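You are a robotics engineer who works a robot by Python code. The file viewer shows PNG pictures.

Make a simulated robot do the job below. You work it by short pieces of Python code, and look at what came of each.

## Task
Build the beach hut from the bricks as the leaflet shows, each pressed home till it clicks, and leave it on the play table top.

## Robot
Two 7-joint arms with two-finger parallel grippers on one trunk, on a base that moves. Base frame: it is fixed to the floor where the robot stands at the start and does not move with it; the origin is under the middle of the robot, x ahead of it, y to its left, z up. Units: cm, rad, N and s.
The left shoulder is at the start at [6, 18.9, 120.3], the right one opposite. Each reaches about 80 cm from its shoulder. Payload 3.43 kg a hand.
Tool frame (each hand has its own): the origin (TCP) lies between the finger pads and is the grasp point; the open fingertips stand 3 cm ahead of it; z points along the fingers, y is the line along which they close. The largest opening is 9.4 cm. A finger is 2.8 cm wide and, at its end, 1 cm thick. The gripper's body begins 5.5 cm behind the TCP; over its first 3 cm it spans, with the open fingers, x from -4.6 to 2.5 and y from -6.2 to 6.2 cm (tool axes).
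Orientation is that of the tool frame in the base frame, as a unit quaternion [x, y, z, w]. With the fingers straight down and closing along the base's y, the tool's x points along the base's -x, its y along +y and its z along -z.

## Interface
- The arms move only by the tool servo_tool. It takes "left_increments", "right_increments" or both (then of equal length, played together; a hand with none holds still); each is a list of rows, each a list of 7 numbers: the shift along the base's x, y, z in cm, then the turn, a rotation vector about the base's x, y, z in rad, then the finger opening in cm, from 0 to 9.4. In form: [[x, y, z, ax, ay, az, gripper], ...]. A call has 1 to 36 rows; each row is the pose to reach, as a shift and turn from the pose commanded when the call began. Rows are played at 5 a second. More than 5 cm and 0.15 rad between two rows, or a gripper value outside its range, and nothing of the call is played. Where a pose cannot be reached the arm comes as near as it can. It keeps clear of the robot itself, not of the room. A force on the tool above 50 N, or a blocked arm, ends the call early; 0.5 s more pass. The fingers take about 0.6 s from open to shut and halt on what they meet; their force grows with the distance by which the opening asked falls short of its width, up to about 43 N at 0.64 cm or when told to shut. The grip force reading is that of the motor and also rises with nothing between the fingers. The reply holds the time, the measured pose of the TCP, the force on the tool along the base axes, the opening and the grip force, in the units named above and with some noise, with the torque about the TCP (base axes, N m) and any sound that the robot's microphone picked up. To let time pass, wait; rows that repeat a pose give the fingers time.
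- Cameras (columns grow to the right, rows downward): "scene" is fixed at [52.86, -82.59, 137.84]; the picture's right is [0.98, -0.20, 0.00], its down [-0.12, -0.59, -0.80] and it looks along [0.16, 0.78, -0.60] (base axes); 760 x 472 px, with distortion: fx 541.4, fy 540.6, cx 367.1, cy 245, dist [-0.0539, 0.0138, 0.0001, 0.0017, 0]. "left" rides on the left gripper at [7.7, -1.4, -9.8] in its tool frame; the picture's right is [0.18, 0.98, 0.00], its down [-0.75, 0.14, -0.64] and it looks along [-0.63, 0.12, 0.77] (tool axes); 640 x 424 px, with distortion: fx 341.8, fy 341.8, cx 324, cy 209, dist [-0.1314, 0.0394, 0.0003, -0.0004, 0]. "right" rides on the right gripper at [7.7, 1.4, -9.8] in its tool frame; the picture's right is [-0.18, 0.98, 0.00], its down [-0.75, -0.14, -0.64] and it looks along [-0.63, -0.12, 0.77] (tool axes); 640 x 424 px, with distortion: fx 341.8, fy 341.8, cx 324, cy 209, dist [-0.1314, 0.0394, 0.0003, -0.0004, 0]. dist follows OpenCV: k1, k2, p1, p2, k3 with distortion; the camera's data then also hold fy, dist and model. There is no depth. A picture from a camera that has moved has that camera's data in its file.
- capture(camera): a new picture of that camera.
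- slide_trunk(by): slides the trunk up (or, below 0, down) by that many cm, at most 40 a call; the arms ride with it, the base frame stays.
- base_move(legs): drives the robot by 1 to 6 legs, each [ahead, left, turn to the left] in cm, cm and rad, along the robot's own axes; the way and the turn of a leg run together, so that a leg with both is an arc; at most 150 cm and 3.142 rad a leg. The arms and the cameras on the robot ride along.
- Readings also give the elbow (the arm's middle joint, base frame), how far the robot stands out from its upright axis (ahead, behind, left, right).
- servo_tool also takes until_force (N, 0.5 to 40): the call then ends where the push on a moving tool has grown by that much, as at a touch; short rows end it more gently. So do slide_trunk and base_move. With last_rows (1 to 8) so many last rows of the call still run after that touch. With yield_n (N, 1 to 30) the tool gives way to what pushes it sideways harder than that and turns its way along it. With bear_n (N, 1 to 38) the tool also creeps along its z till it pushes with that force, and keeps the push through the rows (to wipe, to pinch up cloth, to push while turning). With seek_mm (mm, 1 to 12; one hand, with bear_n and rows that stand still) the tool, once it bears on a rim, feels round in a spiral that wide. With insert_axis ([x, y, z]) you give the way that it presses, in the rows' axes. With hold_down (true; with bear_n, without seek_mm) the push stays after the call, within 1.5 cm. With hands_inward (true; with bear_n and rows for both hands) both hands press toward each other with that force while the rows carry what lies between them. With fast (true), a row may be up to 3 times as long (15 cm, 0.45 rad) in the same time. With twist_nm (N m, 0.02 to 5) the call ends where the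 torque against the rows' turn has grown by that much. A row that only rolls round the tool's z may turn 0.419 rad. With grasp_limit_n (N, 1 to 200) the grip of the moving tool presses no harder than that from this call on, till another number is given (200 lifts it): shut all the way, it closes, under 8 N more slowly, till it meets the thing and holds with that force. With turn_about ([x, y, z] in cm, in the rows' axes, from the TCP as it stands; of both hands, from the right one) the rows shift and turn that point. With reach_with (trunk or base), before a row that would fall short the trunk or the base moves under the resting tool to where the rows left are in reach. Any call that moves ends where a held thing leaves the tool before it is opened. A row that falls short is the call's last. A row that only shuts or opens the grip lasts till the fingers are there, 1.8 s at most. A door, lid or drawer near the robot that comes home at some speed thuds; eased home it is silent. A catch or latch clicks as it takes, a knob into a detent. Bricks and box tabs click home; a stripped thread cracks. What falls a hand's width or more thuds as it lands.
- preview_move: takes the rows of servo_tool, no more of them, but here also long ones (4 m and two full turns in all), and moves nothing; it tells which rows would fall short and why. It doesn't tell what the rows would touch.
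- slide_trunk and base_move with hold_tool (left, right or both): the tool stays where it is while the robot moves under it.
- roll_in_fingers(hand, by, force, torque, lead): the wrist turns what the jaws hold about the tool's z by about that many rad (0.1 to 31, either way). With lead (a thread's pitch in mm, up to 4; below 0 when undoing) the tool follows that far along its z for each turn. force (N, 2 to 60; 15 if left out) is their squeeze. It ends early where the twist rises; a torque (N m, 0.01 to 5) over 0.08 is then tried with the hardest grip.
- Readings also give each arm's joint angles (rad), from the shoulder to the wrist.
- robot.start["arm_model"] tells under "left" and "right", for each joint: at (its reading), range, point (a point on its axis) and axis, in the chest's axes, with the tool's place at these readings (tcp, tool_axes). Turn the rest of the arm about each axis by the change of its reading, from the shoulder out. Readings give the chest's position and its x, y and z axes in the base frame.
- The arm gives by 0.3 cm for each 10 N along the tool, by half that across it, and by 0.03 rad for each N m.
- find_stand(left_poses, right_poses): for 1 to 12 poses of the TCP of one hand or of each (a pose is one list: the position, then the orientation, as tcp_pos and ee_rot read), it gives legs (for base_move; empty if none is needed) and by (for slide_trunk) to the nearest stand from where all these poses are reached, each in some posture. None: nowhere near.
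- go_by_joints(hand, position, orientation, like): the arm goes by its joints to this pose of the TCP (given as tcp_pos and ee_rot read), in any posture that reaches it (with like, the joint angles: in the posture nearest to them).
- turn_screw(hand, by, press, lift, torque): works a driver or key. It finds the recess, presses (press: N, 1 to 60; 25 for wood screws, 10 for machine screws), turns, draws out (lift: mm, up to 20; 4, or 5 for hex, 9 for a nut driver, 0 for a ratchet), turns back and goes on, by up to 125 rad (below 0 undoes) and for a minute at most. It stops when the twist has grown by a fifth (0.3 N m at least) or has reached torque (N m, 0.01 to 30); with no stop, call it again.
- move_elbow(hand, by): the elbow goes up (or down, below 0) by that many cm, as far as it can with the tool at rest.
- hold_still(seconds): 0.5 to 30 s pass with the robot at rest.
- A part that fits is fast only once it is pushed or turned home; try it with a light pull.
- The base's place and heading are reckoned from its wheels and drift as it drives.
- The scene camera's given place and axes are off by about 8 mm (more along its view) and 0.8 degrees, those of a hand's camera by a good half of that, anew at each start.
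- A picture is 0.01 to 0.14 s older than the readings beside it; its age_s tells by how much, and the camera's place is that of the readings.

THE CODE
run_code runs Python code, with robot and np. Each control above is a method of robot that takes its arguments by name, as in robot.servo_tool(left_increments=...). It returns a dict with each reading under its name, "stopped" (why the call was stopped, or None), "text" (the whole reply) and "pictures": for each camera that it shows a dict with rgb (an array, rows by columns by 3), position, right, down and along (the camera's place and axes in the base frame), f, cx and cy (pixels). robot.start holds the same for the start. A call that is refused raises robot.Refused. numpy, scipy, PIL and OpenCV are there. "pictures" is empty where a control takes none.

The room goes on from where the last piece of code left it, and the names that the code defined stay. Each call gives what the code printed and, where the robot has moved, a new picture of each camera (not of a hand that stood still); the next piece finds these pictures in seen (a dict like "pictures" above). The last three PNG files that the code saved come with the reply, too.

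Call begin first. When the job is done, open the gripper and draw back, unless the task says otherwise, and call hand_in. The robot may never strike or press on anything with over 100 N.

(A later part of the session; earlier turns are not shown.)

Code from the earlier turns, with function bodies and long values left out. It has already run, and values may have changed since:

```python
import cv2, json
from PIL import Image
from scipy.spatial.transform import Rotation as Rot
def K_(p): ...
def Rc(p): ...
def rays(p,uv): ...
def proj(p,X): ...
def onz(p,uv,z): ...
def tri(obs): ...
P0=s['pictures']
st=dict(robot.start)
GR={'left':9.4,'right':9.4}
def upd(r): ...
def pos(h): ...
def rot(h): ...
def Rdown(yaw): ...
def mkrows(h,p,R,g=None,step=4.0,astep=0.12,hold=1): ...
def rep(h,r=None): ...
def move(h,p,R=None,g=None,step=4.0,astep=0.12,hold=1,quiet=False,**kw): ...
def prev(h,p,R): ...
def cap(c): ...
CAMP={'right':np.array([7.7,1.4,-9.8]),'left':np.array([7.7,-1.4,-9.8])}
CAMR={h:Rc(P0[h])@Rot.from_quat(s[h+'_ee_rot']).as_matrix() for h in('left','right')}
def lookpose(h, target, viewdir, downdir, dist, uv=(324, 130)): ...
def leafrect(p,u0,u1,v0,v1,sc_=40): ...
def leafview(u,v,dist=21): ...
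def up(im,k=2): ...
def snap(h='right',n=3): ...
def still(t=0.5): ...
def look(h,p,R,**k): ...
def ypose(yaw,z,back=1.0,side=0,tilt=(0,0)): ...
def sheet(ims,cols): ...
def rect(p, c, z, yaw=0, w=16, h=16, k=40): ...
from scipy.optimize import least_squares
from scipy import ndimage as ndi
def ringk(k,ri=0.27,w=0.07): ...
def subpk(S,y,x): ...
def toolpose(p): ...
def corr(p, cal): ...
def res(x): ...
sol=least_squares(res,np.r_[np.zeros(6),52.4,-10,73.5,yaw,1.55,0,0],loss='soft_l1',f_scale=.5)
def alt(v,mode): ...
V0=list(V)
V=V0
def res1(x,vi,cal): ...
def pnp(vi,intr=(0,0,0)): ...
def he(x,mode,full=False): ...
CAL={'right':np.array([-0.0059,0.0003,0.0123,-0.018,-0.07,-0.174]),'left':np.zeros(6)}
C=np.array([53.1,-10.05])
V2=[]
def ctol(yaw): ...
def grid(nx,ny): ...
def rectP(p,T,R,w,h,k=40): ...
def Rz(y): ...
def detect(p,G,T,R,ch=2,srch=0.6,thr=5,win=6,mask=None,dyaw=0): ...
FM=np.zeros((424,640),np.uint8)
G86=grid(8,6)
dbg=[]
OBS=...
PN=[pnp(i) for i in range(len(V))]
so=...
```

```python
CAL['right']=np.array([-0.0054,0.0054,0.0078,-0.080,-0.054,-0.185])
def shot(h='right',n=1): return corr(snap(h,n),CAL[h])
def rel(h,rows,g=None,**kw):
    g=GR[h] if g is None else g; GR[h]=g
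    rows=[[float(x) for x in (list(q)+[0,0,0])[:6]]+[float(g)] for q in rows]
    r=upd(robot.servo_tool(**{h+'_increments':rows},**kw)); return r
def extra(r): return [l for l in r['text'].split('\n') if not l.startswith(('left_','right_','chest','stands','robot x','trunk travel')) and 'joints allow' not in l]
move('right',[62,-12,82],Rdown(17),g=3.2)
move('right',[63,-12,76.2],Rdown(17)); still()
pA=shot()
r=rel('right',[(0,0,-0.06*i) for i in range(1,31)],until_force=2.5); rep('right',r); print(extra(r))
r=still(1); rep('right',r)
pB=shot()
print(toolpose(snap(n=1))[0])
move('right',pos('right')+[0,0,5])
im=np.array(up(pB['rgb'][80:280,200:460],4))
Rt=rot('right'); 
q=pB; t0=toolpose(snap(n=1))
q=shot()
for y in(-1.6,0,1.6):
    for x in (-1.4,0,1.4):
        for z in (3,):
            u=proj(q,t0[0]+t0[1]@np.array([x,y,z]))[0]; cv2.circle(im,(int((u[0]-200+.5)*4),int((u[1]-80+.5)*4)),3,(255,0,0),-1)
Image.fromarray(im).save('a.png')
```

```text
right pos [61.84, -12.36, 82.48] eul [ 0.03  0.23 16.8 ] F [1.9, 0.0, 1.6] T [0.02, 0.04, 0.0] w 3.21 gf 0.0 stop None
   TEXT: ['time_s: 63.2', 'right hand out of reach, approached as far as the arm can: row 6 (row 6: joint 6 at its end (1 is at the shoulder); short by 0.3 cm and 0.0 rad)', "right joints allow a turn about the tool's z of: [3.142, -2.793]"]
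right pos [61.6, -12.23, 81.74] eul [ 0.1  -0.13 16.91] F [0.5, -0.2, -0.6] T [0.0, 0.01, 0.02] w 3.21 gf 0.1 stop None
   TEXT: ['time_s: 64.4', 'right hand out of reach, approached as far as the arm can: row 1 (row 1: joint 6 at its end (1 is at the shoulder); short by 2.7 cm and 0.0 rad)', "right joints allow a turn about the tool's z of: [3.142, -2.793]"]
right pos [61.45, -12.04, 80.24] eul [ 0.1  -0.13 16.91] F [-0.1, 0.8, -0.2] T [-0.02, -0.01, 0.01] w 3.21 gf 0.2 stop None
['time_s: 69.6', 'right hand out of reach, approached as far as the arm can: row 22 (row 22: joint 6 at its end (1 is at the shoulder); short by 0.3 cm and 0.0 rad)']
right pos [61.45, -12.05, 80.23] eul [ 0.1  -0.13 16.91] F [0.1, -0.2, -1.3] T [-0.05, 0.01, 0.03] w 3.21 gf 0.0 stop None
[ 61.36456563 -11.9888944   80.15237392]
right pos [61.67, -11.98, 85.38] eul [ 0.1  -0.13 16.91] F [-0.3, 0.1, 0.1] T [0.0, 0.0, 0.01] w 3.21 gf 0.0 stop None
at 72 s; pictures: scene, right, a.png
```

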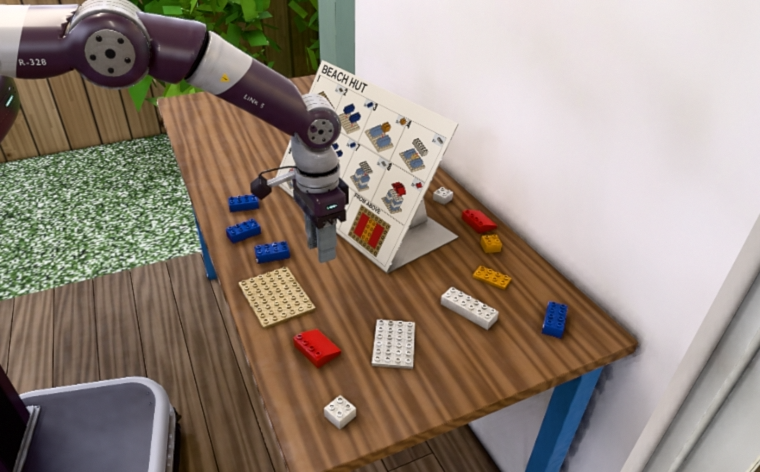

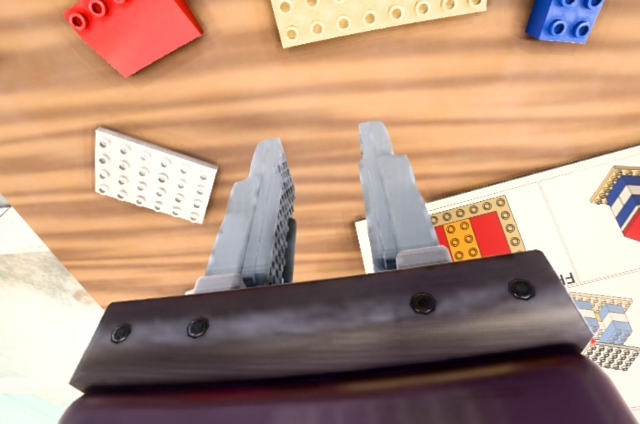

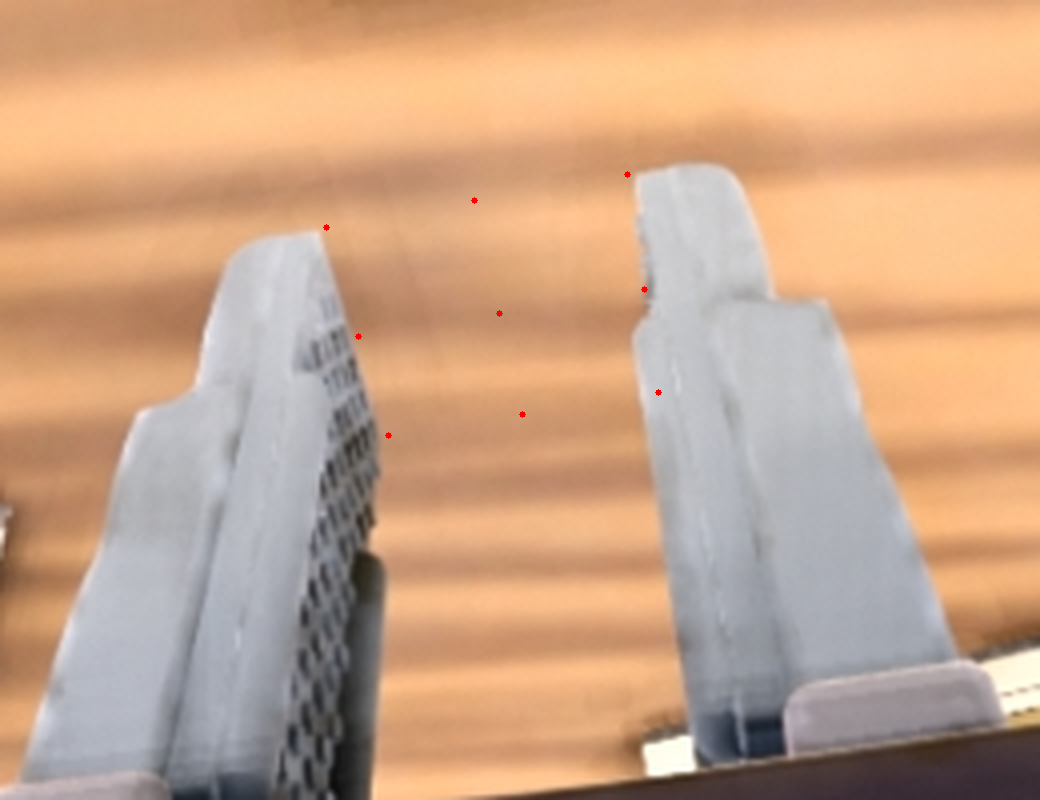

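```python
Image.fromarray(sheet([V[i]['rgb'] for i in (5,11,12,13)],2)).save('a.png')
q=corr(V[20],CAL['right'])
print('table edge',onz(q,[(3,142),(150,116),(330,97),(630,80)],72))
print(onz(corr(V[18],CAL['right']),[(27,108),(120,240)],72))
for P in ([94,-3.7,75.6],[90.5,15.6,75.6],[96.7,-25.7,75.6]):
    r=robot.find_stand(right_poses=[P+list(Rdown(10).as_quat())]); print(r['text'])
```

```text
table edge [[ 51.39271394 -43.98246664  72.        ]
 [ 47.66622802 -28.18702262  72.        ]
 [ 44.63437904 -12.40058418  72.        ]
 [ 39.5662786   13.73832737  72.        ]]
[[ 51.8488785  -44.97445008  72.        ]
 [ 67.23920337 -40.8790583   72.        ]]
legs: [[45.0, 0.0, 0.0]]
by: -10.0
legs: [[37.5, 15.0, 0.0], [0.0, 0.0, 0.262]]
by: -10.0
legs: [[45.0, -7.5, 0.0]]
by: -10.0
at 72 s; pictures: scene, a.png
```

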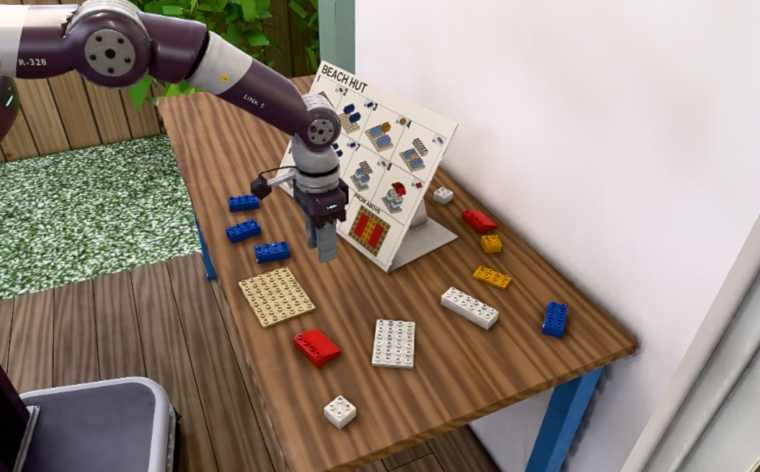

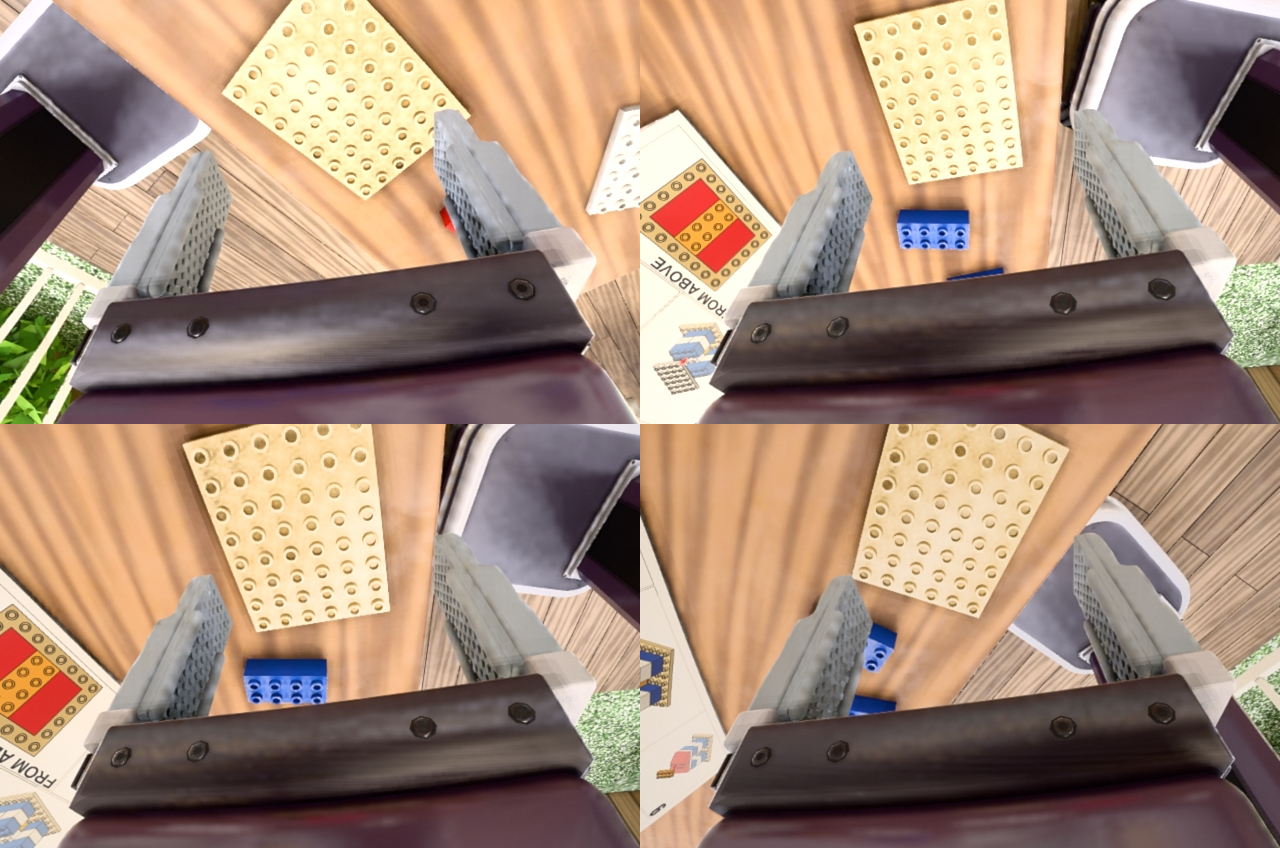

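```python
cv=lambda i:corr(V[i],CAL['right'])
print(tri([(cv(5),(20,78)),(cv(11),(560,148)),(cv(12),(568,151))]))
print(tri([(cv(5),(117,165)),(cv(11),(621,40)),(cv(12),(632,37))]))
print(onz(P0['scene'],[(38,406),(160,385),(178,420)],28))
print(onz(cv(20),[(219,27),(228,40)],0),onz(P0['right'],[(266,73)],0))
print(onz(P0['scene'],[(637,344),(560,262),(460,170)],72))
```

```text
(array([-9.47031578, 12.75397752, 25.64988658]), [array([-2.1,  1.1]), array([-1.3, -0.7]), array([-0.4, -0.4])])
(array([ -7.90909141, -12.95161126,  26.70366227]), [array([-1.1,  0.5]), array([-2.9, -0.6]), array([ 1.9, -0.3])])
[[-10.3656469   12.68819044  28.        ]
 [ 19.08615725  13.66713581  28.        ]
 [ 24.3032207    2.00553301  28.        ]]
[[ 55.67446054 -39.69829972   0.        ]
 [ 58.96798786 -37.38837065   0.        ]] [[ 54.72078422 -40.2135216    0.        ]]
[[108.70510745 -32.15730842  72.        ]
 [106.58618939  -9.55478489  72.        ]
 [ 99.83228374  29.52155089  72.        ]]
at 72 s; pictures: none, as the robot has not moved
```

```python
move('right',[51.3,-29,84],Rdown(12))
move('right',[51.3,-29,76.0],Rdown(12)); still()
r=rel('right',[(0,0,-0.06*i) for i in range(1,26)],until_force=2.5); rep('right',r); print(extra(r))
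r=still(1); rep('right',r)
print(toolpose(snap(n=1))[0])
move('right',pos('right')+[0,0,8])
```

```text
right pos [51.27, -29.08, 84.03] eul [-0.14 -0.22 12.4 ] F [-1.3, -0.2, 0.5] T [0.02, -0.02, 0.0] w 3.21 gf 0.0 stop None
right pos [51.27, -28.99, 75.7] eul [ 0.13  0.1  11.82] F [-0.4, -0.3, 0.1] T [-0.02, 0.0, 0.01] w 3.21 gf 0.1 stop None
right pos [51.18, -29.07, 75.01] eul [ 0.13  0.1  11.82] F [0.0, 0.7, 0.1] T [0.03, 0.0, 0.02] w 3.21 gf 0.0 stop stopped in row 19 (right hand): the force on the tool changed by as much as was asked; the commanded pose now lies on the row's line, as far along as the tool got
['time_s: 79.9', "stopped in row 19 (right hand): the force on the tool changed by as much as was asked; the commanded pose now lies on the row's line, as far along as the tool got"]
right pos [51.19, -29.07, 75.01] eul [ 0.13  0.1  11.82] F [0.2, -0.3, 1.1] T [0.0, 0.0, 0.02] w 3.21 gf 0.1 stop None
[ 51.12265924 -28.96542445  74.88174218]
right pos [51.31, -29.21, 83.04] eul [ 0.13  0.1  11.82] F [-0.6, 0.2, 0.4] T [0.03, 0.05, 0.02] w 3.21 gf 0.0 stop None
at 82 s; pictures: scene, right
```

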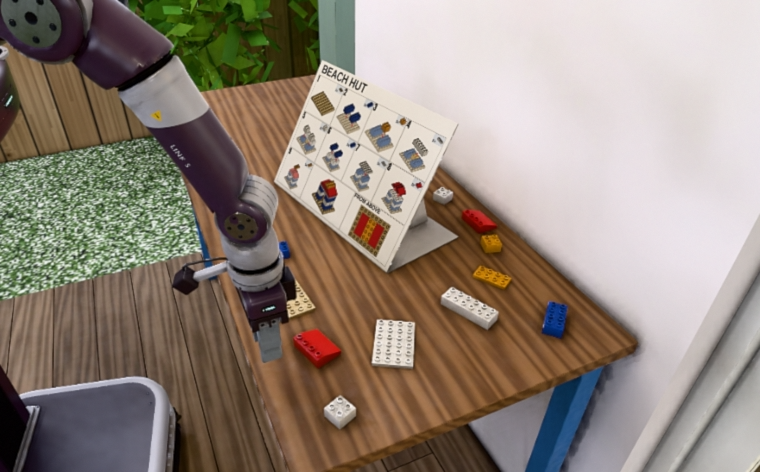

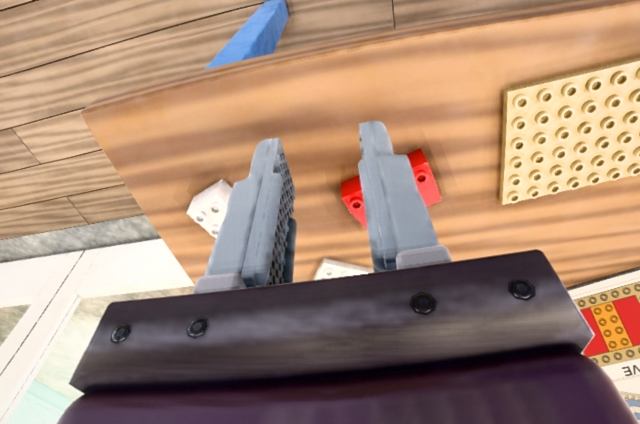

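```python
CMD={h:None for h in('left','right')}
def cmd(h): return CMD[h] if CMD[h] is not None else (pos(h),rot(h))
def play(h,rows,**kw):
    p0,R0=cmd(h)
    r=upd(robot.servo_tool(**{h+'_increments':[[float(x) for x in q] for q in rows]},**kw))
    GR[h]=rows[-1][6]
    if r['stopped'] or 'out of reach' in r['text'] or 'bear_n' in kw or 'yield_n' in kw: CMD[h]=None
    else: CMD[h]=(p0+np.array(rows[-1][:3]),Rot.from_rotvec(rows[-1][3:6])*R0)
    return r
def mkrows(h,p,R,g=None,step=4.0,astep=0.12,hold=1):
    p0,R0=cmd(h)
    d=np.array(p,float)-p0; rv=(R*R0.inv()).as_rotvec()
    n=int(max(1,np.ceil(np.linalg.norm(d)/step),np.ceil(np.linalg.norm(rv)/astep)))
    g=GR[h] if g is None else g
    rows=[list(d*(i+1)/n)+list(rv*(i+1)/n)+[g] for i in range(n)]
    return rows+[rows[-1]]*hold
class Halt(Exception): pass
def move(h,p,R=None,g=None,step=4.0,astep=0.12,hold=1,quiet=True,strict=True,**kw):
    R=cmd(h)[1] if R is None else R
    rows=mkrows(h,p,R,g,step,astep,hold); assert len(rows)<=36,len(rows)
    r=play(h,rows,**kw)
    err=np.linalg.norm(pos(h)-p); bad=r['stopped'] or err>0.6 or 'out of reach' in r['text']
    ex=extra(r)
    if not quiet or bad or len(ex)>1: rep(h,r); print('   ',ex)
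    if bad and strict and 'until_force' not in kw: raise Halt('move')
    return r
def rel(h,rows,g=None,**kw):
    g=GR[h] if g is None else g
    return play(h,[(list(q)+[0,0,0])[:6]+[g] for q in rows],**kw)
def nudge(h,d,rv=(0,0,0),**kw):
    p0,R0=cmd(h); return move(h,p0+np.array(d),Rot.from_rotvec(np.array(rv,float))*R0,**kw)
def look(h,p,R,**k):
    move(h,p,R,**k); still(); return shot(h)
def tool(q):
    # tool pose from a corrected picture
    h=q['hand']; cal=CAL[h]; R=Rot.from_rotvec(cal[:3]).as_matrix()@Rc(q); c=q['position']-cal[3:6]@R
    Rt=R.T@CAMR[h]; return c-Rt@CAMP[h],Rot.from_matrix(Rt)
def fmask(q,w):
    # fingers and body, from the opening
    t,R=tool(q); M=np.zeros((424,640),np.uint8)
    for s_ in(-1,1):
        for (y0,y1,z0,z1,xw) in((-.03,1.1,1,3.05,1.45),(-.03,1.9,-5.5,1.4,1.6)):
            P=np.array([[x,s_*(w/2+y),z] for x in(-xw,xw) for y in(y0,y1) for z in(z0,z1)])
            cv2.fillConvexPoly(M,cv2.convexHull(np.round(proj(q,R.apply(P)+t)).astype(np.int32)),1)
    cv2.fillPoly(M,[np.array([(105,300),(545,248),(640,300),(640,424),(0,424),(0,380)])],1)
    return cv2.dilate(M,np.ones((13,13),np.uint8))
def fitpose(q,G,idx,UV,T,R,free='xyr'):
    names='xyzabr'; sel=[names.index(c) for c in free]
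    def mk(x):
        f=np.zeros(6);f[sel]=x
        return T+f[:3],Rot.from_rotvec(np.radians(f[3:]))*R
    def rs(x):
        t,r=mk(x); return (proj(q,r.apply(np.c_[G[idx],0*idx])+t)-UV).ravel()
    so=least_squares(rs,np.zeros(len(sel)),loss='soft_l1',f_scale=.25)
    return (*mk(so.x),np.sqrt((so.fun**2).mean()),so.fun.reshape(-1,2))
def yawof(R): v=R.apply([1,0,0]); return np.degrees(np.arctan2(v[1],v[0]))
def tilt(R): return np.round(np.degrees(R.apply([0,0,1])[:2]),2)
def meas(q,G,T,R,ch=2,free='xyr',srch=0.7,dyaw=5,thr=5,mask='auto',name='',it=2):
    T=np.array(T,float); M=fmask(q,st[q['hand']+'_gripper_width']) if isinstance(mask,str) else mask
    for i in range(it):
        idx,UV,im=detect(q,G,T,R,ch,srch if i==0 else .15,thr,6 if i==0 else 5,M,dyaw if i==0 else 0)
        if len(idx)<2: print(name,'too few',len(idx)); return None,None,im
        T,R,e,E=fitpose(q,G,idx,UV,T,R,free)
        ok=np.linalg.norm(E,axis=1)<1.0
        if (~ok).any() and ok.sum()>=3: idx,UV=idx[ok],UV[ok]; T,R,e,E=fitpose(q,G,idx,UV,T,R,free)
    print(name,'n',len(idx),'/',len(G),'T',np.round(T,2),'yaw',round(yawof(R),2),'tilt',tilt(R),'rms',round(e,2))
    return T,R,im
def hs(ims):
    H=max(i.shape[0] for i in ims); return np.hstack([np.pad(i,((0,H-i.shape[0]),(0,4),(0,0))) for i in ims])
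def save(im,n='a.png'): Image.fromarray(im).save(n)
q=corr(V[16],CAL['right']); q['hand']='right'
for nm,a,b in (('b3',(366,87),(361,146)),('b2',(494,28),(492,97)),('b1',(632,58),(596,118))):
    A,B=onz(q,[a,b],74.26); print(nm,(A+B)/2,np.degrees(np.arctan2(*(B-A)[1::-1])),np.linalg.norm(B-A))
A,B=onz(q,[(366,87),(361,146)],74.26)
G42=grid(4,2);G22=grid(2,2);G62=grid(6,2);G64=grid(6,4)
T,R,im=meas(q,G42,(A+B)/2,Rz(np.degrees(np.arctan2(*(B-A)[1::-1]))),mask=FM,ch=1,name='b3'); 
T2,R2,im2=meas(q,G42,(A+B)/2,R,mask=FM,ch=2,name='b3',free='xyzr'); 
save(hs([im,im2]))
```

```text
b3 [53.37464731  1.95942233 74.26      ] 5.3318228320730485 4.816516598824488
b2 [48.21276434 10.3643079  74.26      ] 20.362763582980623 4.960154940802767
b1 [48.58162609 20.68226385 74.26      ] 1.2772036938261464 4.740293345085929
b3 n 8 / 8 T [53.42  2.08 74.26] yaw 5.42 tilt [0. 0.] rms 0.11
b3 n 8 / 8 T [53.39  2.07 74.33] yaw 5.42 tilt [0. 0.] rms 0.09
at 82 s; pictures: a.png
```

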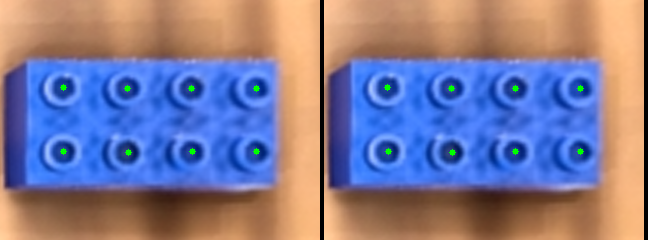

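```python
CMD['right']=None
move('right',[42,-20,92],Rdown(12),g=9.4)
def drive(legs,**kw):
    r=upd(robot.base_move(legs=legs,**kw)); CMD['left']=CMD['right']=None
    print(st['robot x, y, heading'],extra(r),r['stopped']); return r
drive([[10,6,0.2]])
move('right',[53.4,2.07,90],Rdown(95.4))
q=look('right',[53.4,2.07,80.5],Rdown(95.4))
T,R,im=meas(q,G42,[53.4,2.07,74.28],Rz(5.4),name='b3',srch=1.2)
print(tool(q)[0],pos('right'))
save(im)
```

```text
[9.55, 7.11, 0.199] ['time_s: 85.4'] None
b3 n 8 / 8 T [53.59  2.27 74.28] yaw 4.74 tilt [0. 0.] rms 0.21
[53.37997769  1.99975693 80.64455752] [53.31  1.96 80.6 ]
at 90 s; pictures: scene, right, left, a.png
```

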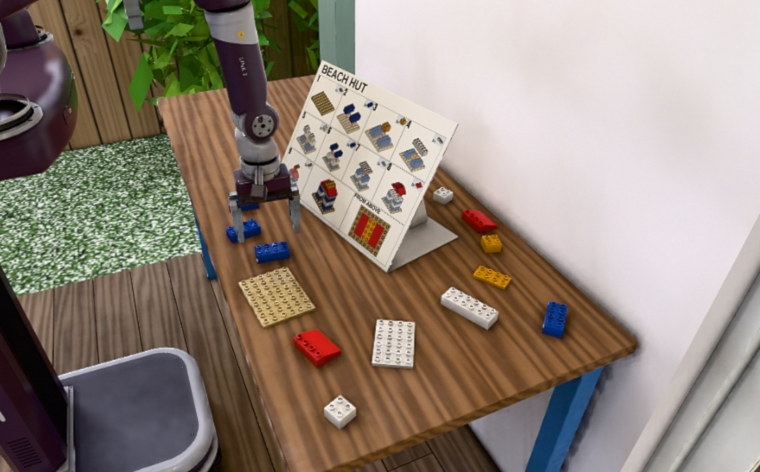

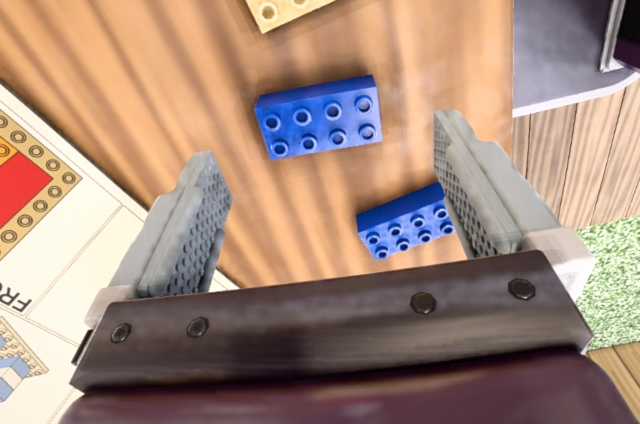

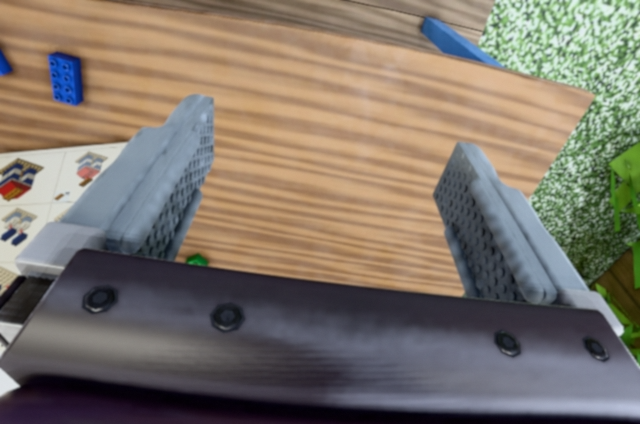

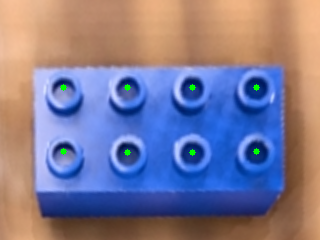

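```python
def tyaw(R): return yawof(R*Rdown(0).inv())
def wrap(a,m=360): return (a+m/2)%m-m/2
def center(h,q,T,yaw_tool,z,off=(0,0),**kw):
    # move so that the tool (as seen in picture q) comes to T+off at height z, vertical, with that yaw
    t,Rt=tool(q); p0,R0=cmd(h)
    goal=np.r_[np.array(T[:2])+ctol(yaw_tool)@np.array(off,float),z]
    dR=Rdown(yaw_tool)*Rt.inv()
    return move(h,p0+goal-t,dR*R0,**kw)
def intool(q,T,R):
    t,Rt=tool(q); Tt=Rt.inv().apply(T-t); Rr=Rt.inv()*R
    return Tt,Rr
def grip(h,g,n=5):
    r=rel(h,[(0,0,0)]*n,g=g); rep(h,r); print('   ',extra(r)); return r
center('right',q,T,yawof(R)+90,78.2,g=8.2); still(); q=shot()
T,R,im=meas(q,G42,T,R,name='b3',srch=.5); print(tool(q)[0],tyaw(tool(q)[1]),np.round(intool(q,T,R)[0],2))
center('right',q,T,yawof(R)+90,75.7,step=1.0); still(); q=shot()
T,R,im2=meas(q,G42,T,R,name='b3',srch=.5); print(tool(q)[0],tyaw(tool(q)[1]),np.round(intool(q,T,R)[0],2)); rep('right')
save(hs([im,im2]))
```

```text
b3 n 8 / 8 T [53.52  2.41 74.28] yaw 5.04 tilt [0. 0.] rms 0.19
[53.62259684  2.46548055 78.0334948 ] 94.8954732976413 [0.05 0.13 3.75]
b3 n 8 / 8 T [53.61  2.31 74.28] yaw 5.11 tilt [0. 0.] rms 0.29
[53.64109537  2.28570809 75.66241721] 94.84733780495117 [-0.03  0.03  1.38]
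right pos [53.79, 2.27, 75.73] eul [ 0.    0.   94.78] F [0.5, 0.4, -0.4] T [0.01, 0.01, -0.01] w 8.17 gf 0.1 stop None
at 93 s; pictures: scene, right, a.png
```

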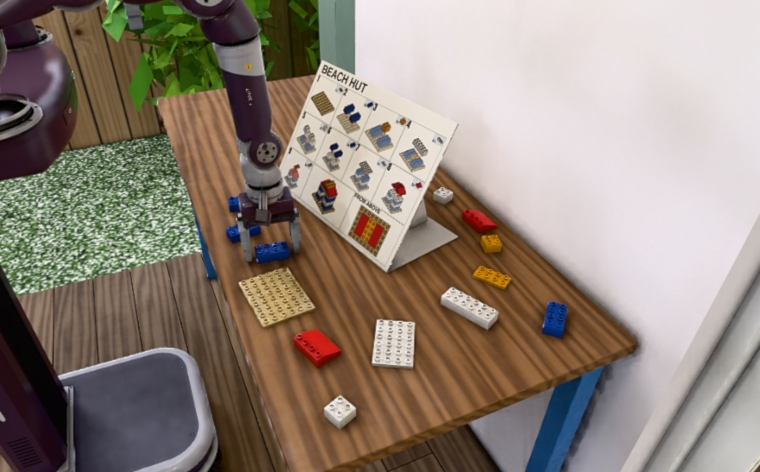

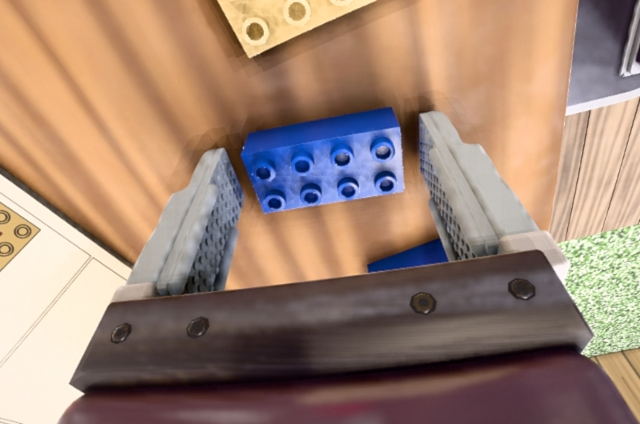

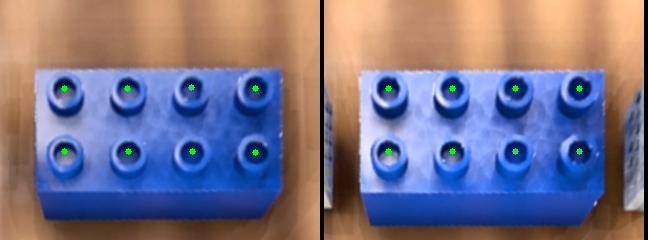

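```python
rel('right',[(0,0,0)]*2,g=6.9); grip('right',0,4)
q=shot(); T,R,im=meas(q,G42,T,R,name='gripped',srch=.3,dyaw=2,mask=None)
Tt,Rr=intool(q,T,R); print(np.round(Tt,2))
nudge('right',[0,0,6],step=1.5); still(); rep('right')
def held(q,G,H,free='xyzabr',name='held',**k):
    t,Rt=tool(q); T,R,im=meas(q,G,Rt.apply(H[0])+t,Rt*H[1],name=name,srch=.35,dyaw=2,mask=None,free=free,**k)
    Hn=intool(q,T,R); print('    in tool',np.round(Hn[0],2),np.round((Rdown(0)*Hn[1]).as_euler('xyz',degrees=True),2))
    return T,R,Hn,im
q=shot(n=2); ims=[]
for ch in(0,1,2):
    T,R,H,im=held(q,G42,(Tt,Rr),ch=ch); ims.append(im)
T,R,H,im=held(q,G42,(Tt,Rr),free='xyr')
save(hs(ims))
```

```text
right pos [53.69, 2.19, 75.73] eul [2.500e-01 7.000e-02 9.494e+01] F [-0.3, 0.1, -0.4] T [-0.01, -0.02, 0.04] w 6.22 gf 42.9 stop None
    ['time_s: 94.7']
gripped n 7 / 8 T [53.54  2.13 74.28] yaw 4.62 tilt [0. 0.] rms 0.38
[-0.04  0.02  1.4 ]
right pos [53.52, 2.09, 81.82] eul [2.500e-01 7.000e-02 9.494e+01] F [0.4, 0.8, 0.1] T [0.02, 0.0, 0.01] w 6.22 gf 42.9 stop None
held n 8 / 8 T [53.35  2.32 80.22] yaw 4.85 tilt [ 0.58 -1.66] rms 0.32
    in tool [-0.19  0.    1.56] [  1.93   0.13 -89.95]
held n 8 / 8 T [53.35  2.31 80.21] yaw 4.83 tilt [ 0.66 -0.78] rms 0.22
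    in tool [-0.18 -0.    1.57] [  1.05   0.28 -89.97]
held n 8 / 8 T [53.36  2.3  80.2 ] yaw 4.84 tilt [ 0.57 -0.97] rms 0.14
    in tool [-0.17 -0.01  1.58] [  1.24   0.17 -89.96]
held n 6 / 8 T [53.35  2.17 80.38] yaw 4.53 tilt [0.06 0.04] rms 0.32
    in tool [-0.04  0.01  1.4 ] [  0.19  -0.25 -90.27]
at 97 s; pictures: scene, right, a.png
```

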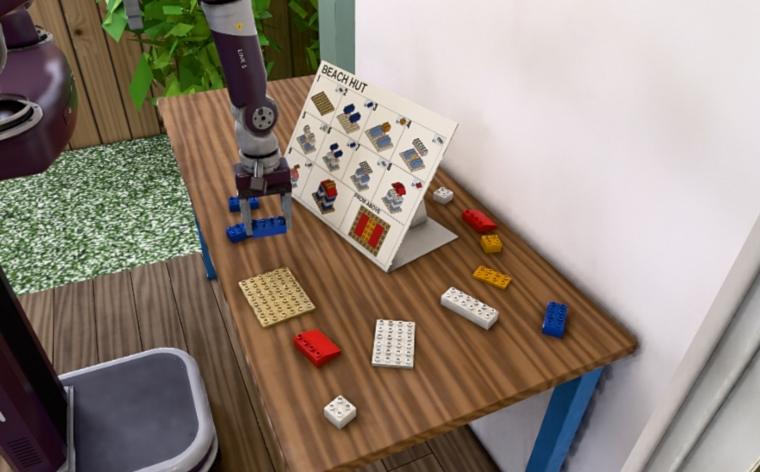

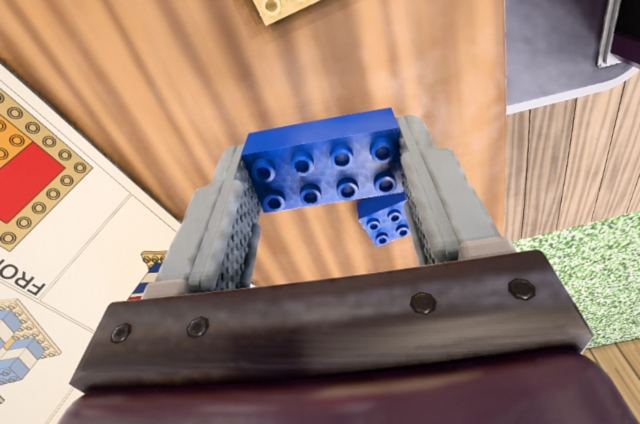

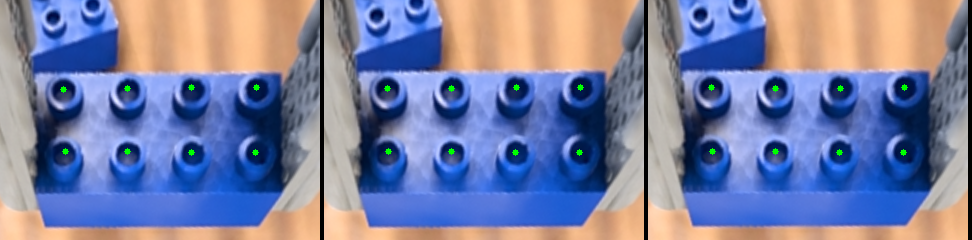

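```python
SH=0.34
def boxedges(nx,ny,h,sh=None):
    sh=SH if sh is None else sh
    a=nx*.8-.01;b=ny*.8-.01;c=[(-a,-b),(a,-b),(a,b),(-a,b)];E=[]
    for i in range(4):
        p,q_=c[i],c[(i+1)%4]
        E+=[((*p,-sh),(*q_,-sh)),((*p,-sh-h),(*q_,-sh-h)),((*p,-sh),(*p,-sh-h))]
    return np.array(E)
def overlay(q,items,box=None,k=5,pad=15):
    allp=[]
    for E,G,T,R,col in items:
        L=[proj(q,R.apply(np.linspace(e[0],e[1],12))+T) for e in (E if E is not None else [])]
        th=np.linspace(0,2*np.pi,25)
        for g in (G if G is not None else []):
            for r_ in(0.48,): L.append(proj(q,R.apply(np.c_[g[0]+r_*np.cos(th),g[1]+r_*np.sin(th),0*th])+T))
        allp.append((L,col))
    if box is None:
        P=np.vstack([l for L,_ in allp for l in L]); box=(max(0,int(P[:,0].min()-pad)),max(0,int(P[:,1].min()-pad)),min(640,int(P[:,0].max()+pad)),min(424,int(P[:,1].max()+pad)))
    im=np.array(up(q['rgb'][box[1]:box[3],box[0]:box[2]],k))
    for L,col in allp:
        for l in L: cv2.polylines(im,[np.round(((l-box[:2]+.5)*k-.5)*16).astype(np.int32)],False,col,1,cv2.LINE_AA,4)
    return im
Ta,Ra,Ha,_=held(q,G42,(Tt,Rr),free='xyzr')
E42=boxedges(4,2,1.92)
bx=(225,95,425,225)
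save(np.vstack([overlay(q,[(E42,G42,T,R,(255,255,0))],bx,5),overlay(q,[(E42,G42,Ta,Ra,(255,255,0))],bx,5)]))
```

```text
held n 8 / 8 T [53.36  2.29 80.22] yaw 4.6 tilt [0.06 0.04] rms 0.22
    in tool [-0.16 -0.01  1.57] [  0.19  -0.25 -90.2 ]
at 97 s; pictures: a.png
```

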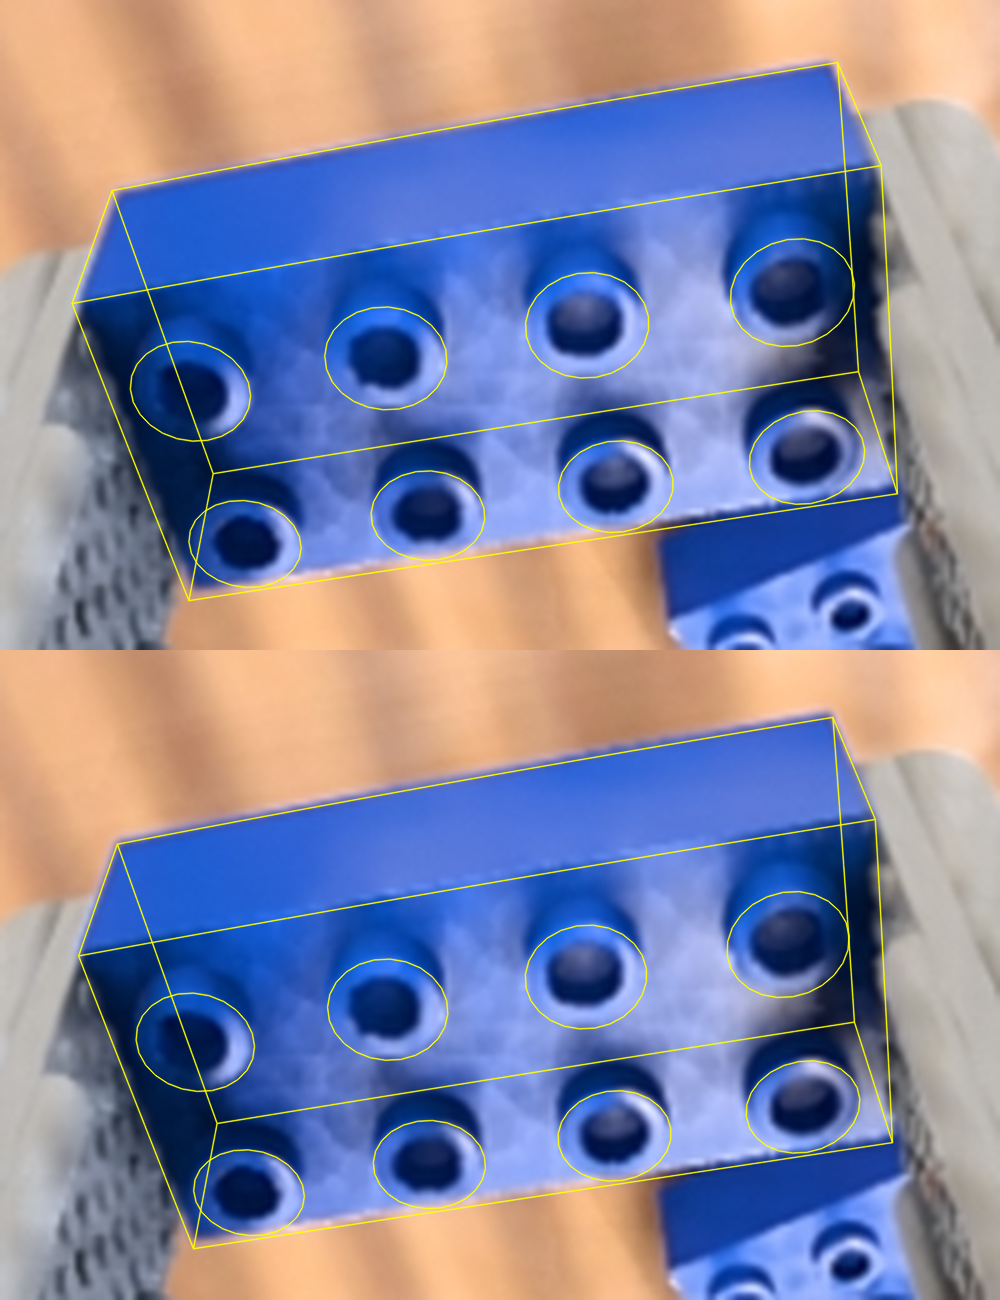

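```python
def boxvis(q,nx,ny,h,T,R,sh=None,z0=0,c0=(0,0)):
    # visible edges of a box (part frame, origin at stud tops)
    sh=SH if sh is None else sh
    c=R.inv().apply(q['position']-T); a=nx*.8-.01;b=ny*.8-.01
    P=[np.array(p)+c0 for p in[(-a,-b),(a,-b),(a,b),(-a,b)]];N=[(0,-1),(1,0),(0,1),(-1,0)]
    vis=[(c[:2]-P[i])@N[i]>0.8 for i in range(4)];E=[]
    for i in range(4):
        p,q_=P[i],P[(i+1)%4]
        E.append(((*p,z0-sh),(*q_,z0-sh)))
        if vis[i]: E.append(((*p,z0-sh-h),(*q_,z0-sh-h)))
        if vis[i] or vis[i-1]: E.append(((*p,z0-sh),(*p,z0-sh-h)))
    return np.array(E)
def edgepts(q,E,T,R,rng=3.0,mask=None,ds=0.35,thr=4):
    im=q['rgb'].astype(np.float32); Y=im@np.array([.299,.587,.114],np.float32)
    ch=[Y,(im[...,2]-Y)*.35,(im[...,0]-Y)*.35]
    out=[];s_=np.arange(-rng-1,rng+1.01,.25)
    for ei,e in enumerate(E):
        L=np.linalg.norm(e[1]-e[0]); n=max(1,int((L-.3)/ds))
        for f in (.15+(np.arange(n)+.5)*(L-.3)/n)/L:
            X=e[0]+f*(e[1]-e[0]); d=(e[1]-e[0])/L
            u=proj(q,R.apply([X,X+d*.1])+T); t=u[1]-u[0]; sc_=np.linalg.norm(t); t/=sc_; nrm=np.array([-t[1],t[0]]); u=u[0]
            if not(8<u[0]<632 and 8<u[1]<416): continue
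            if mask is not None and mask[int(u[1]),int(u[0])]: continue
            tt=np.linspace(-1.5,1.5,5)*sc_
            XY=u+s_[:,None,None]*nrm+tt[None,:,None]*t
            pr=np.stack([ndi.map_coordinates(c,[XY[...,1],XY[...,0]],order=1).mean(1) for c in ch],1)
            g=np.linalg.norm(ndi.gaussian_filter1d(pr,2.0,axis=0,order=1,mode='nearest'),axis=1)*4
            gg=g*np.exp(-.5*(s_/(1.5*rng))**2); i=4+gg[4:-4].argmax()
            while 0<i<len(g)-1 and max(g[i-1],g[i+1])>g[i]: i+=1 if g[i+1]>g[i-1] else -1
            if i<=3 or i>=len(g)-4 or g[i]<thr: continue
            o=s_[i]+.25*.5*(g[i-1]-g[i+1])/(g[i-1]-2*g[i]+g[i+1]-1e-9)
            out.append((*X,*(u+o*nrm),*nrm,min(1,g[i]/15),ei,o))
    return np.array(out).reshape(-1,10)
def edgefit(q,Efun,T,R,free='xyr',mask=None,rngs=(4,2,1.5),name='',verbose=False):
    sel=['xyzabr'.index(c) for c in free]
    for rng in rngs:
        E=Efun(T,R); D=edgepts(q,E,T,R,rng,mask)
        def mk(x):
            f=np.zeros(6);f[sel]=x; return T+f[:3],Rot.from_rotvec(np.radians(f[3:]))*R
        def rs(x):
            t,r=mk(x); return ((proj(q,r.apply(D[:,:3])+t)-D[:,3:5])*D[:,5:7]).sum(1)*D[:,7]
        so=least_squares(rs,np.zeros(len(sel)),loss='cauchy',f_scale=.4); T,R=mk(so.x)
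    print(name,'edges n',len(D),'T',np.round(T,2),'yaw',round(yawof(R),2),'tilt',tilt(R),'mad',round(np.median(np.abs(so.fun)),2))
    if verbose:
        for ei in range(len(E)):
            m=D[:,8]==ei
            if m.any(): print('    ',np.round(E[ei].ravel(),1),m.sum(),np.round(np.median(so.fun[m]/D[m,7]),2))
    return T,R
for fr in('xyr','xyzr','xyzabr'):
    Te,Re=edgefit(q,lambda t,r:boxvis(q,4,2,1.92,t,r),T,R,fr,name=fr,verbose=fr=='xyzr'); print(np.round(intool(q,Te,Re)[0],2))
# same on the plate, earlier views
for i in(1,4,12):
    qq=cv(i);qq['hand']='right'
    T_,R_,_=meas(qq,G86,np.r_[C,73],Rz(-72.8),free='xyzabr',mask=FM,name='plate',dyaw=0)
    edgefit(qq,lambda t,r:boxvis(qq,8,6,.64,t,r),T_,R_,'xyzr',mask=FM,verbose=i==1)
```

```text
xyr edges n 61 T [53.28  2.16 80.38] yaw 4.93 tilt [0.06 0.04] mad 0.2
[-0.04  0.08  1.4 ]
xyzr edges n 74 T [53.36  2.3  80.11] yaw 4.76 tilt [0.06 0.04] mad 0.19
     [-3.2 -1.6 -0.3  3.2 -1.6 -0.3] 17 0.31
     [-3.2 -1.6 -2.3  3.2 -1.6 -2.3] 17 -0.05
     [-3.2 -1.6 -0.3 -3.2 -1.6 -2.3] 4 -0.36
     [ 3.2 -1.6 -0.3  3.2  1.6 -0.3] 8 0.05
     [ 3.2 -1.6 -0.3  3.2 -1.6 -2.3] 4 0.12
     [ 3.2  1.6 -0.3 -3.2  1.6 -0.3] 17 0.36
     [-3.2  1.6 -0.3 -3.2 -1.6 -0.3] 7 0.24
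[-0.17 -0.01  1.67]
xyzabr edges n 73 T [53.38  2.31 80.12] yaw 5.13 tilt [0.81 0.55] mad 0.12
[-0.18 -0.03  1.66]
plate n 48 / 48 T [ 53.12 -10.07  72.96] yaw -72.91 tilt [ 0.19 -0.04] rms 0.12
 edges n 142 T [ 53.13 -10.07  72.87] yaw -72.86 tilt [ 0.19 -0.04] mad 0.22
     [-6.4 -4.8 -0.3  6.4 -4.8 -0.3] 35 -0.3
     [-6.4 -4.8 -1.   6.4 -4.8 -1. ] 22 0.45
     [-6.4 -4.8 -0.3 -6.4 -4.8 -1. ] 1 1.51
     [ 6.4 -4.8 -0.3  6.4  4.8 -0.3] 22 0.1
     [ 6.4 -4.8 -0.3  6.4 -4.8 -1. ] 1 -0.68
     [ 6.4  4.8 -0.3 -6.4  4.8 -0.3] 35 -0.09
     [-6.4  4.8 -0.3 -6.4 -4.8 -0.3] 26 0.1
plate n 48 / 48 T [ 53.08 -10.04  73.09] yaw -72.73 tilt [ 0.17 -0.04] rms 0.11
 edges n 105 T [ 53.1  -10.09  72.95] yaw -72.79 tilt [ 0.17 -0.04] mad 0.11
plate n 46 / 48 T [ 53.11 -10.03  73.01] yaw -72.92 tilt [0.35 0.12] rms 0.15
 edges n 105 T [ 53.12 -10.02  72.89] yaw -72.86 tilt [0.34 0.12] mad 0.13
at 97 s; pictures: none, as the robot has not moved
```

```python
SH=0.44
PL=[np.array([53.3,-9.8,73.0]),Rz(-73.2)]
def hullmask(q,nx,ny,h,T,R,M=None,dil=9):
    M=np.zeros((424,640),np.uint8) if M is None else M.copy()
    P=np.array([[x*nx*.8,y*ny*.8,z] for x in(-1,1) for y in(-1,1) for z in(0,-SH-h)])
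    m=np.zeros_like(M); cv2.fillConvexPoly(m,cv2.convexHull(np.round(proj(q,R.apply(P)+T)).astype(np.int32)),1)
    return M|cv2.dilate(m,np.ones((2*dil+1,2*dil+1),np.uint8))
BUILT=[]  # (nx,ny,h,a,b,top above the plate's stud tops)
def platefit(q,heldinfo=None,free='xyzr',srch=.6,name='plate'):
    M=fmask(q,st['right_gripper_width'])
    if heldinfo: M=hullmask(q,*heldinfo,M=M,dil=7)
    for nx,ny,h,a,b,top in BUILT: M=hullmask(q,nx,ny,h,PL[1].apply([a,b,top])+PL[0],PL[1],M,dil=4)
    T,R,im=meas(q,G86,PL[0],Rz(yawof(PL[1])),free=free,mask=M,name=name,srch=srch,dyaw=1)
    PL[0],PL[1]=T,R
    return im
def delta(Th,Rh,a,b,top,yawrel,sym=180):
    tgt=PL[1].apply([a,b,top])+PL[0]
    d=tgt-Th; dy=wrap(yawof(PL[1])+yawrel-yawof(Rh),sym)
    print('  delta world',np.round(d,3),'plate ab',np.round(PL[1].inv().apply(d)[:2],3),'dyaw',round(dy,2))
    return d,dy
def shift(d,dy,Th,h='right',**kw):
    # turn about the held part's centre, then shift
    p0,R0=cmd(h); r=pos(h)-Th; r2=Rz(dy).apply(r)
    return move(h,p0+np.array(d)+r2-r,Rz(dy)*R0,**kw)
H=Ha
tg=PL[1].apply([-3.2,0,0])+PL[0]
move('right',[tg[0],tg[1],81.8],Rdown(106.8))
q=look('right',[tg[0],tg[1],78.4],Rdown(106.8),step=1.5)
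Th,Rh,H,im=held(q,G42,H,free='xyzr')
im2=platefit(q,(4,2,1.92,Th,Rh))
d,dy=delta(Th,Rh,-3.2,0,1.92,90)
save(hs([im,im2]))
```

```text
held n 8 / 8 T [52.36 -6.85 76.64] yaw 16.57 tilt [-0.43 -0.19] rms 0.23
    in tool [-0.19 -0.01  1.58] [  0.19  -0.25 -90.32]
plate n 14 / 48 T [ 53.33 -10.03  72.9 ] yaw -72.82 tilt [0. 0.] rms 0.15
  delta world [ 0.025 -0.118 -1.824] plate ab [ 0.121 -0.011] dyaw 0.6
at 99 s; pictures: scene, right, a.png
```

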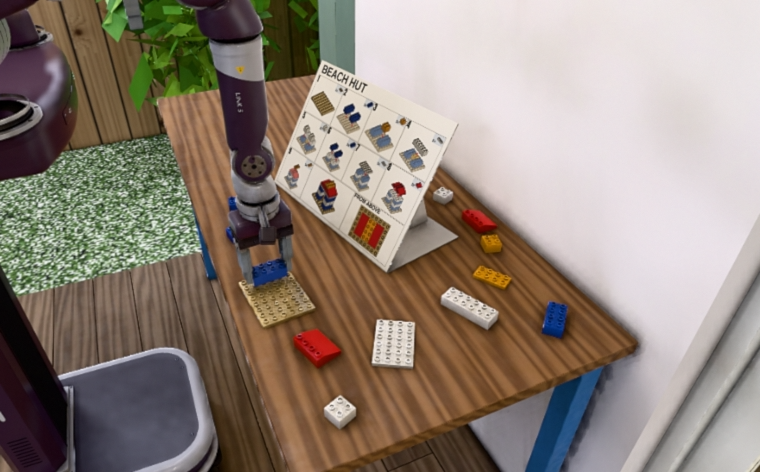

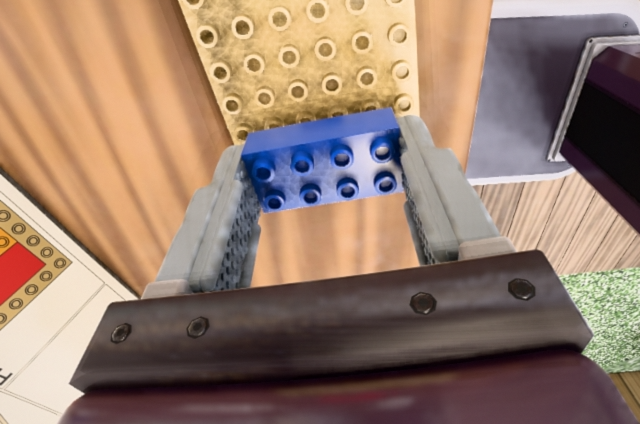

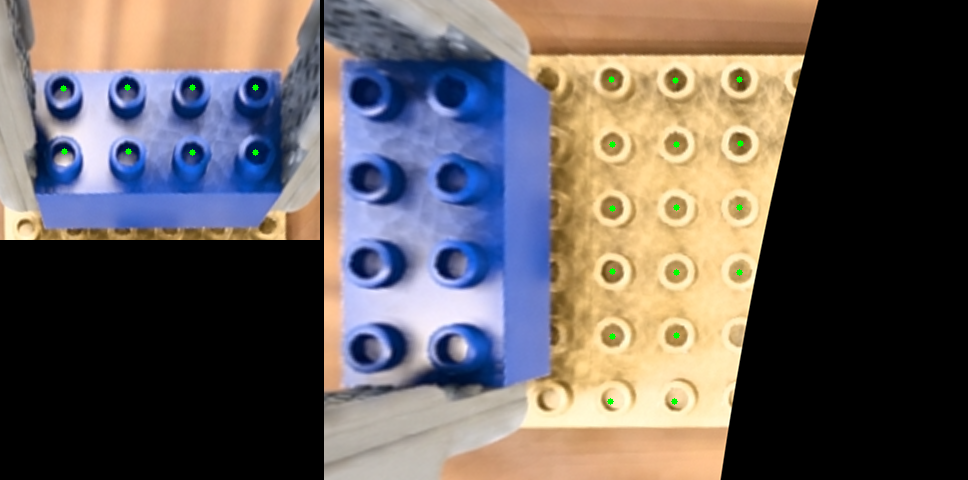

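```python
def check(G,dims,a,b,top,yawrel,sym=180,hfree='xyzr',ch=2,n=2,**k):
    global H,q,Th,Rh
    q=shot(n=n)
    Th,Rh,H,im=held(q,G,H,free=hfree,ch=ch,**k)
    im2=platefit(q,(*dims,Th,Rh),srch=.45)
    save(hs([im,im2]))
    return delta(Th,Rh,a,b,top,yawrel,sym)
shift([d[0],d[1],d[2]+0.8],dy,Th,step=0.5); still()
d,dy=check(G42,(4,2,1.92),-3.2,0,1.92,90)
shift([d[0],d[1],0],dy,Th); still()
d,dy=check(G42,(4,2,1.92),-3.2,0,1.92,90); rep('right')
```

```text
held n 8 / 8 T [52.34 -6.74 75.66] yaw 16.96 tilt [-0.3  -0.12] rms 0.24
    in tool [-0.19 -0.02  1.58] [  0.19  -0.25 -90.37]
plate n 15 / 48 T [53.26 -9.9  72.98] yaw -72.87 tilt [0. 0.] rms 0.28
  delta world [-0.023 -0.101 -0.758] plate ab [ 0.09  -0.051] dyaw 0.17
held n 8 / 8 T [52.37 -6.98 75.72] yaw 16.94 tilt [-0.35 -0.19] rms 0.23
    in tool [-0.19 -0.02  1.59] [  0.19  -0.25 -90.34]
plate n 16 / 48 T [53.29 -9.99 72.92] yaw -73.03 tilt [0. 0.] rms 0.3
  delta world [-0.011  0.048 -0.883] plate ab [-0.049  0.004] dyaw 0.03
right pos [52.46, -7.04, 77.41] eul [-1.6000e-01  2.0000e-02  1.0725e+02] F [-0.2, 0.5, 0.1] T [0.01, 0.02, -0.01] w 6.22 gf 43.1 stop None
at 102 s; pictures: scene, right, a.png
```

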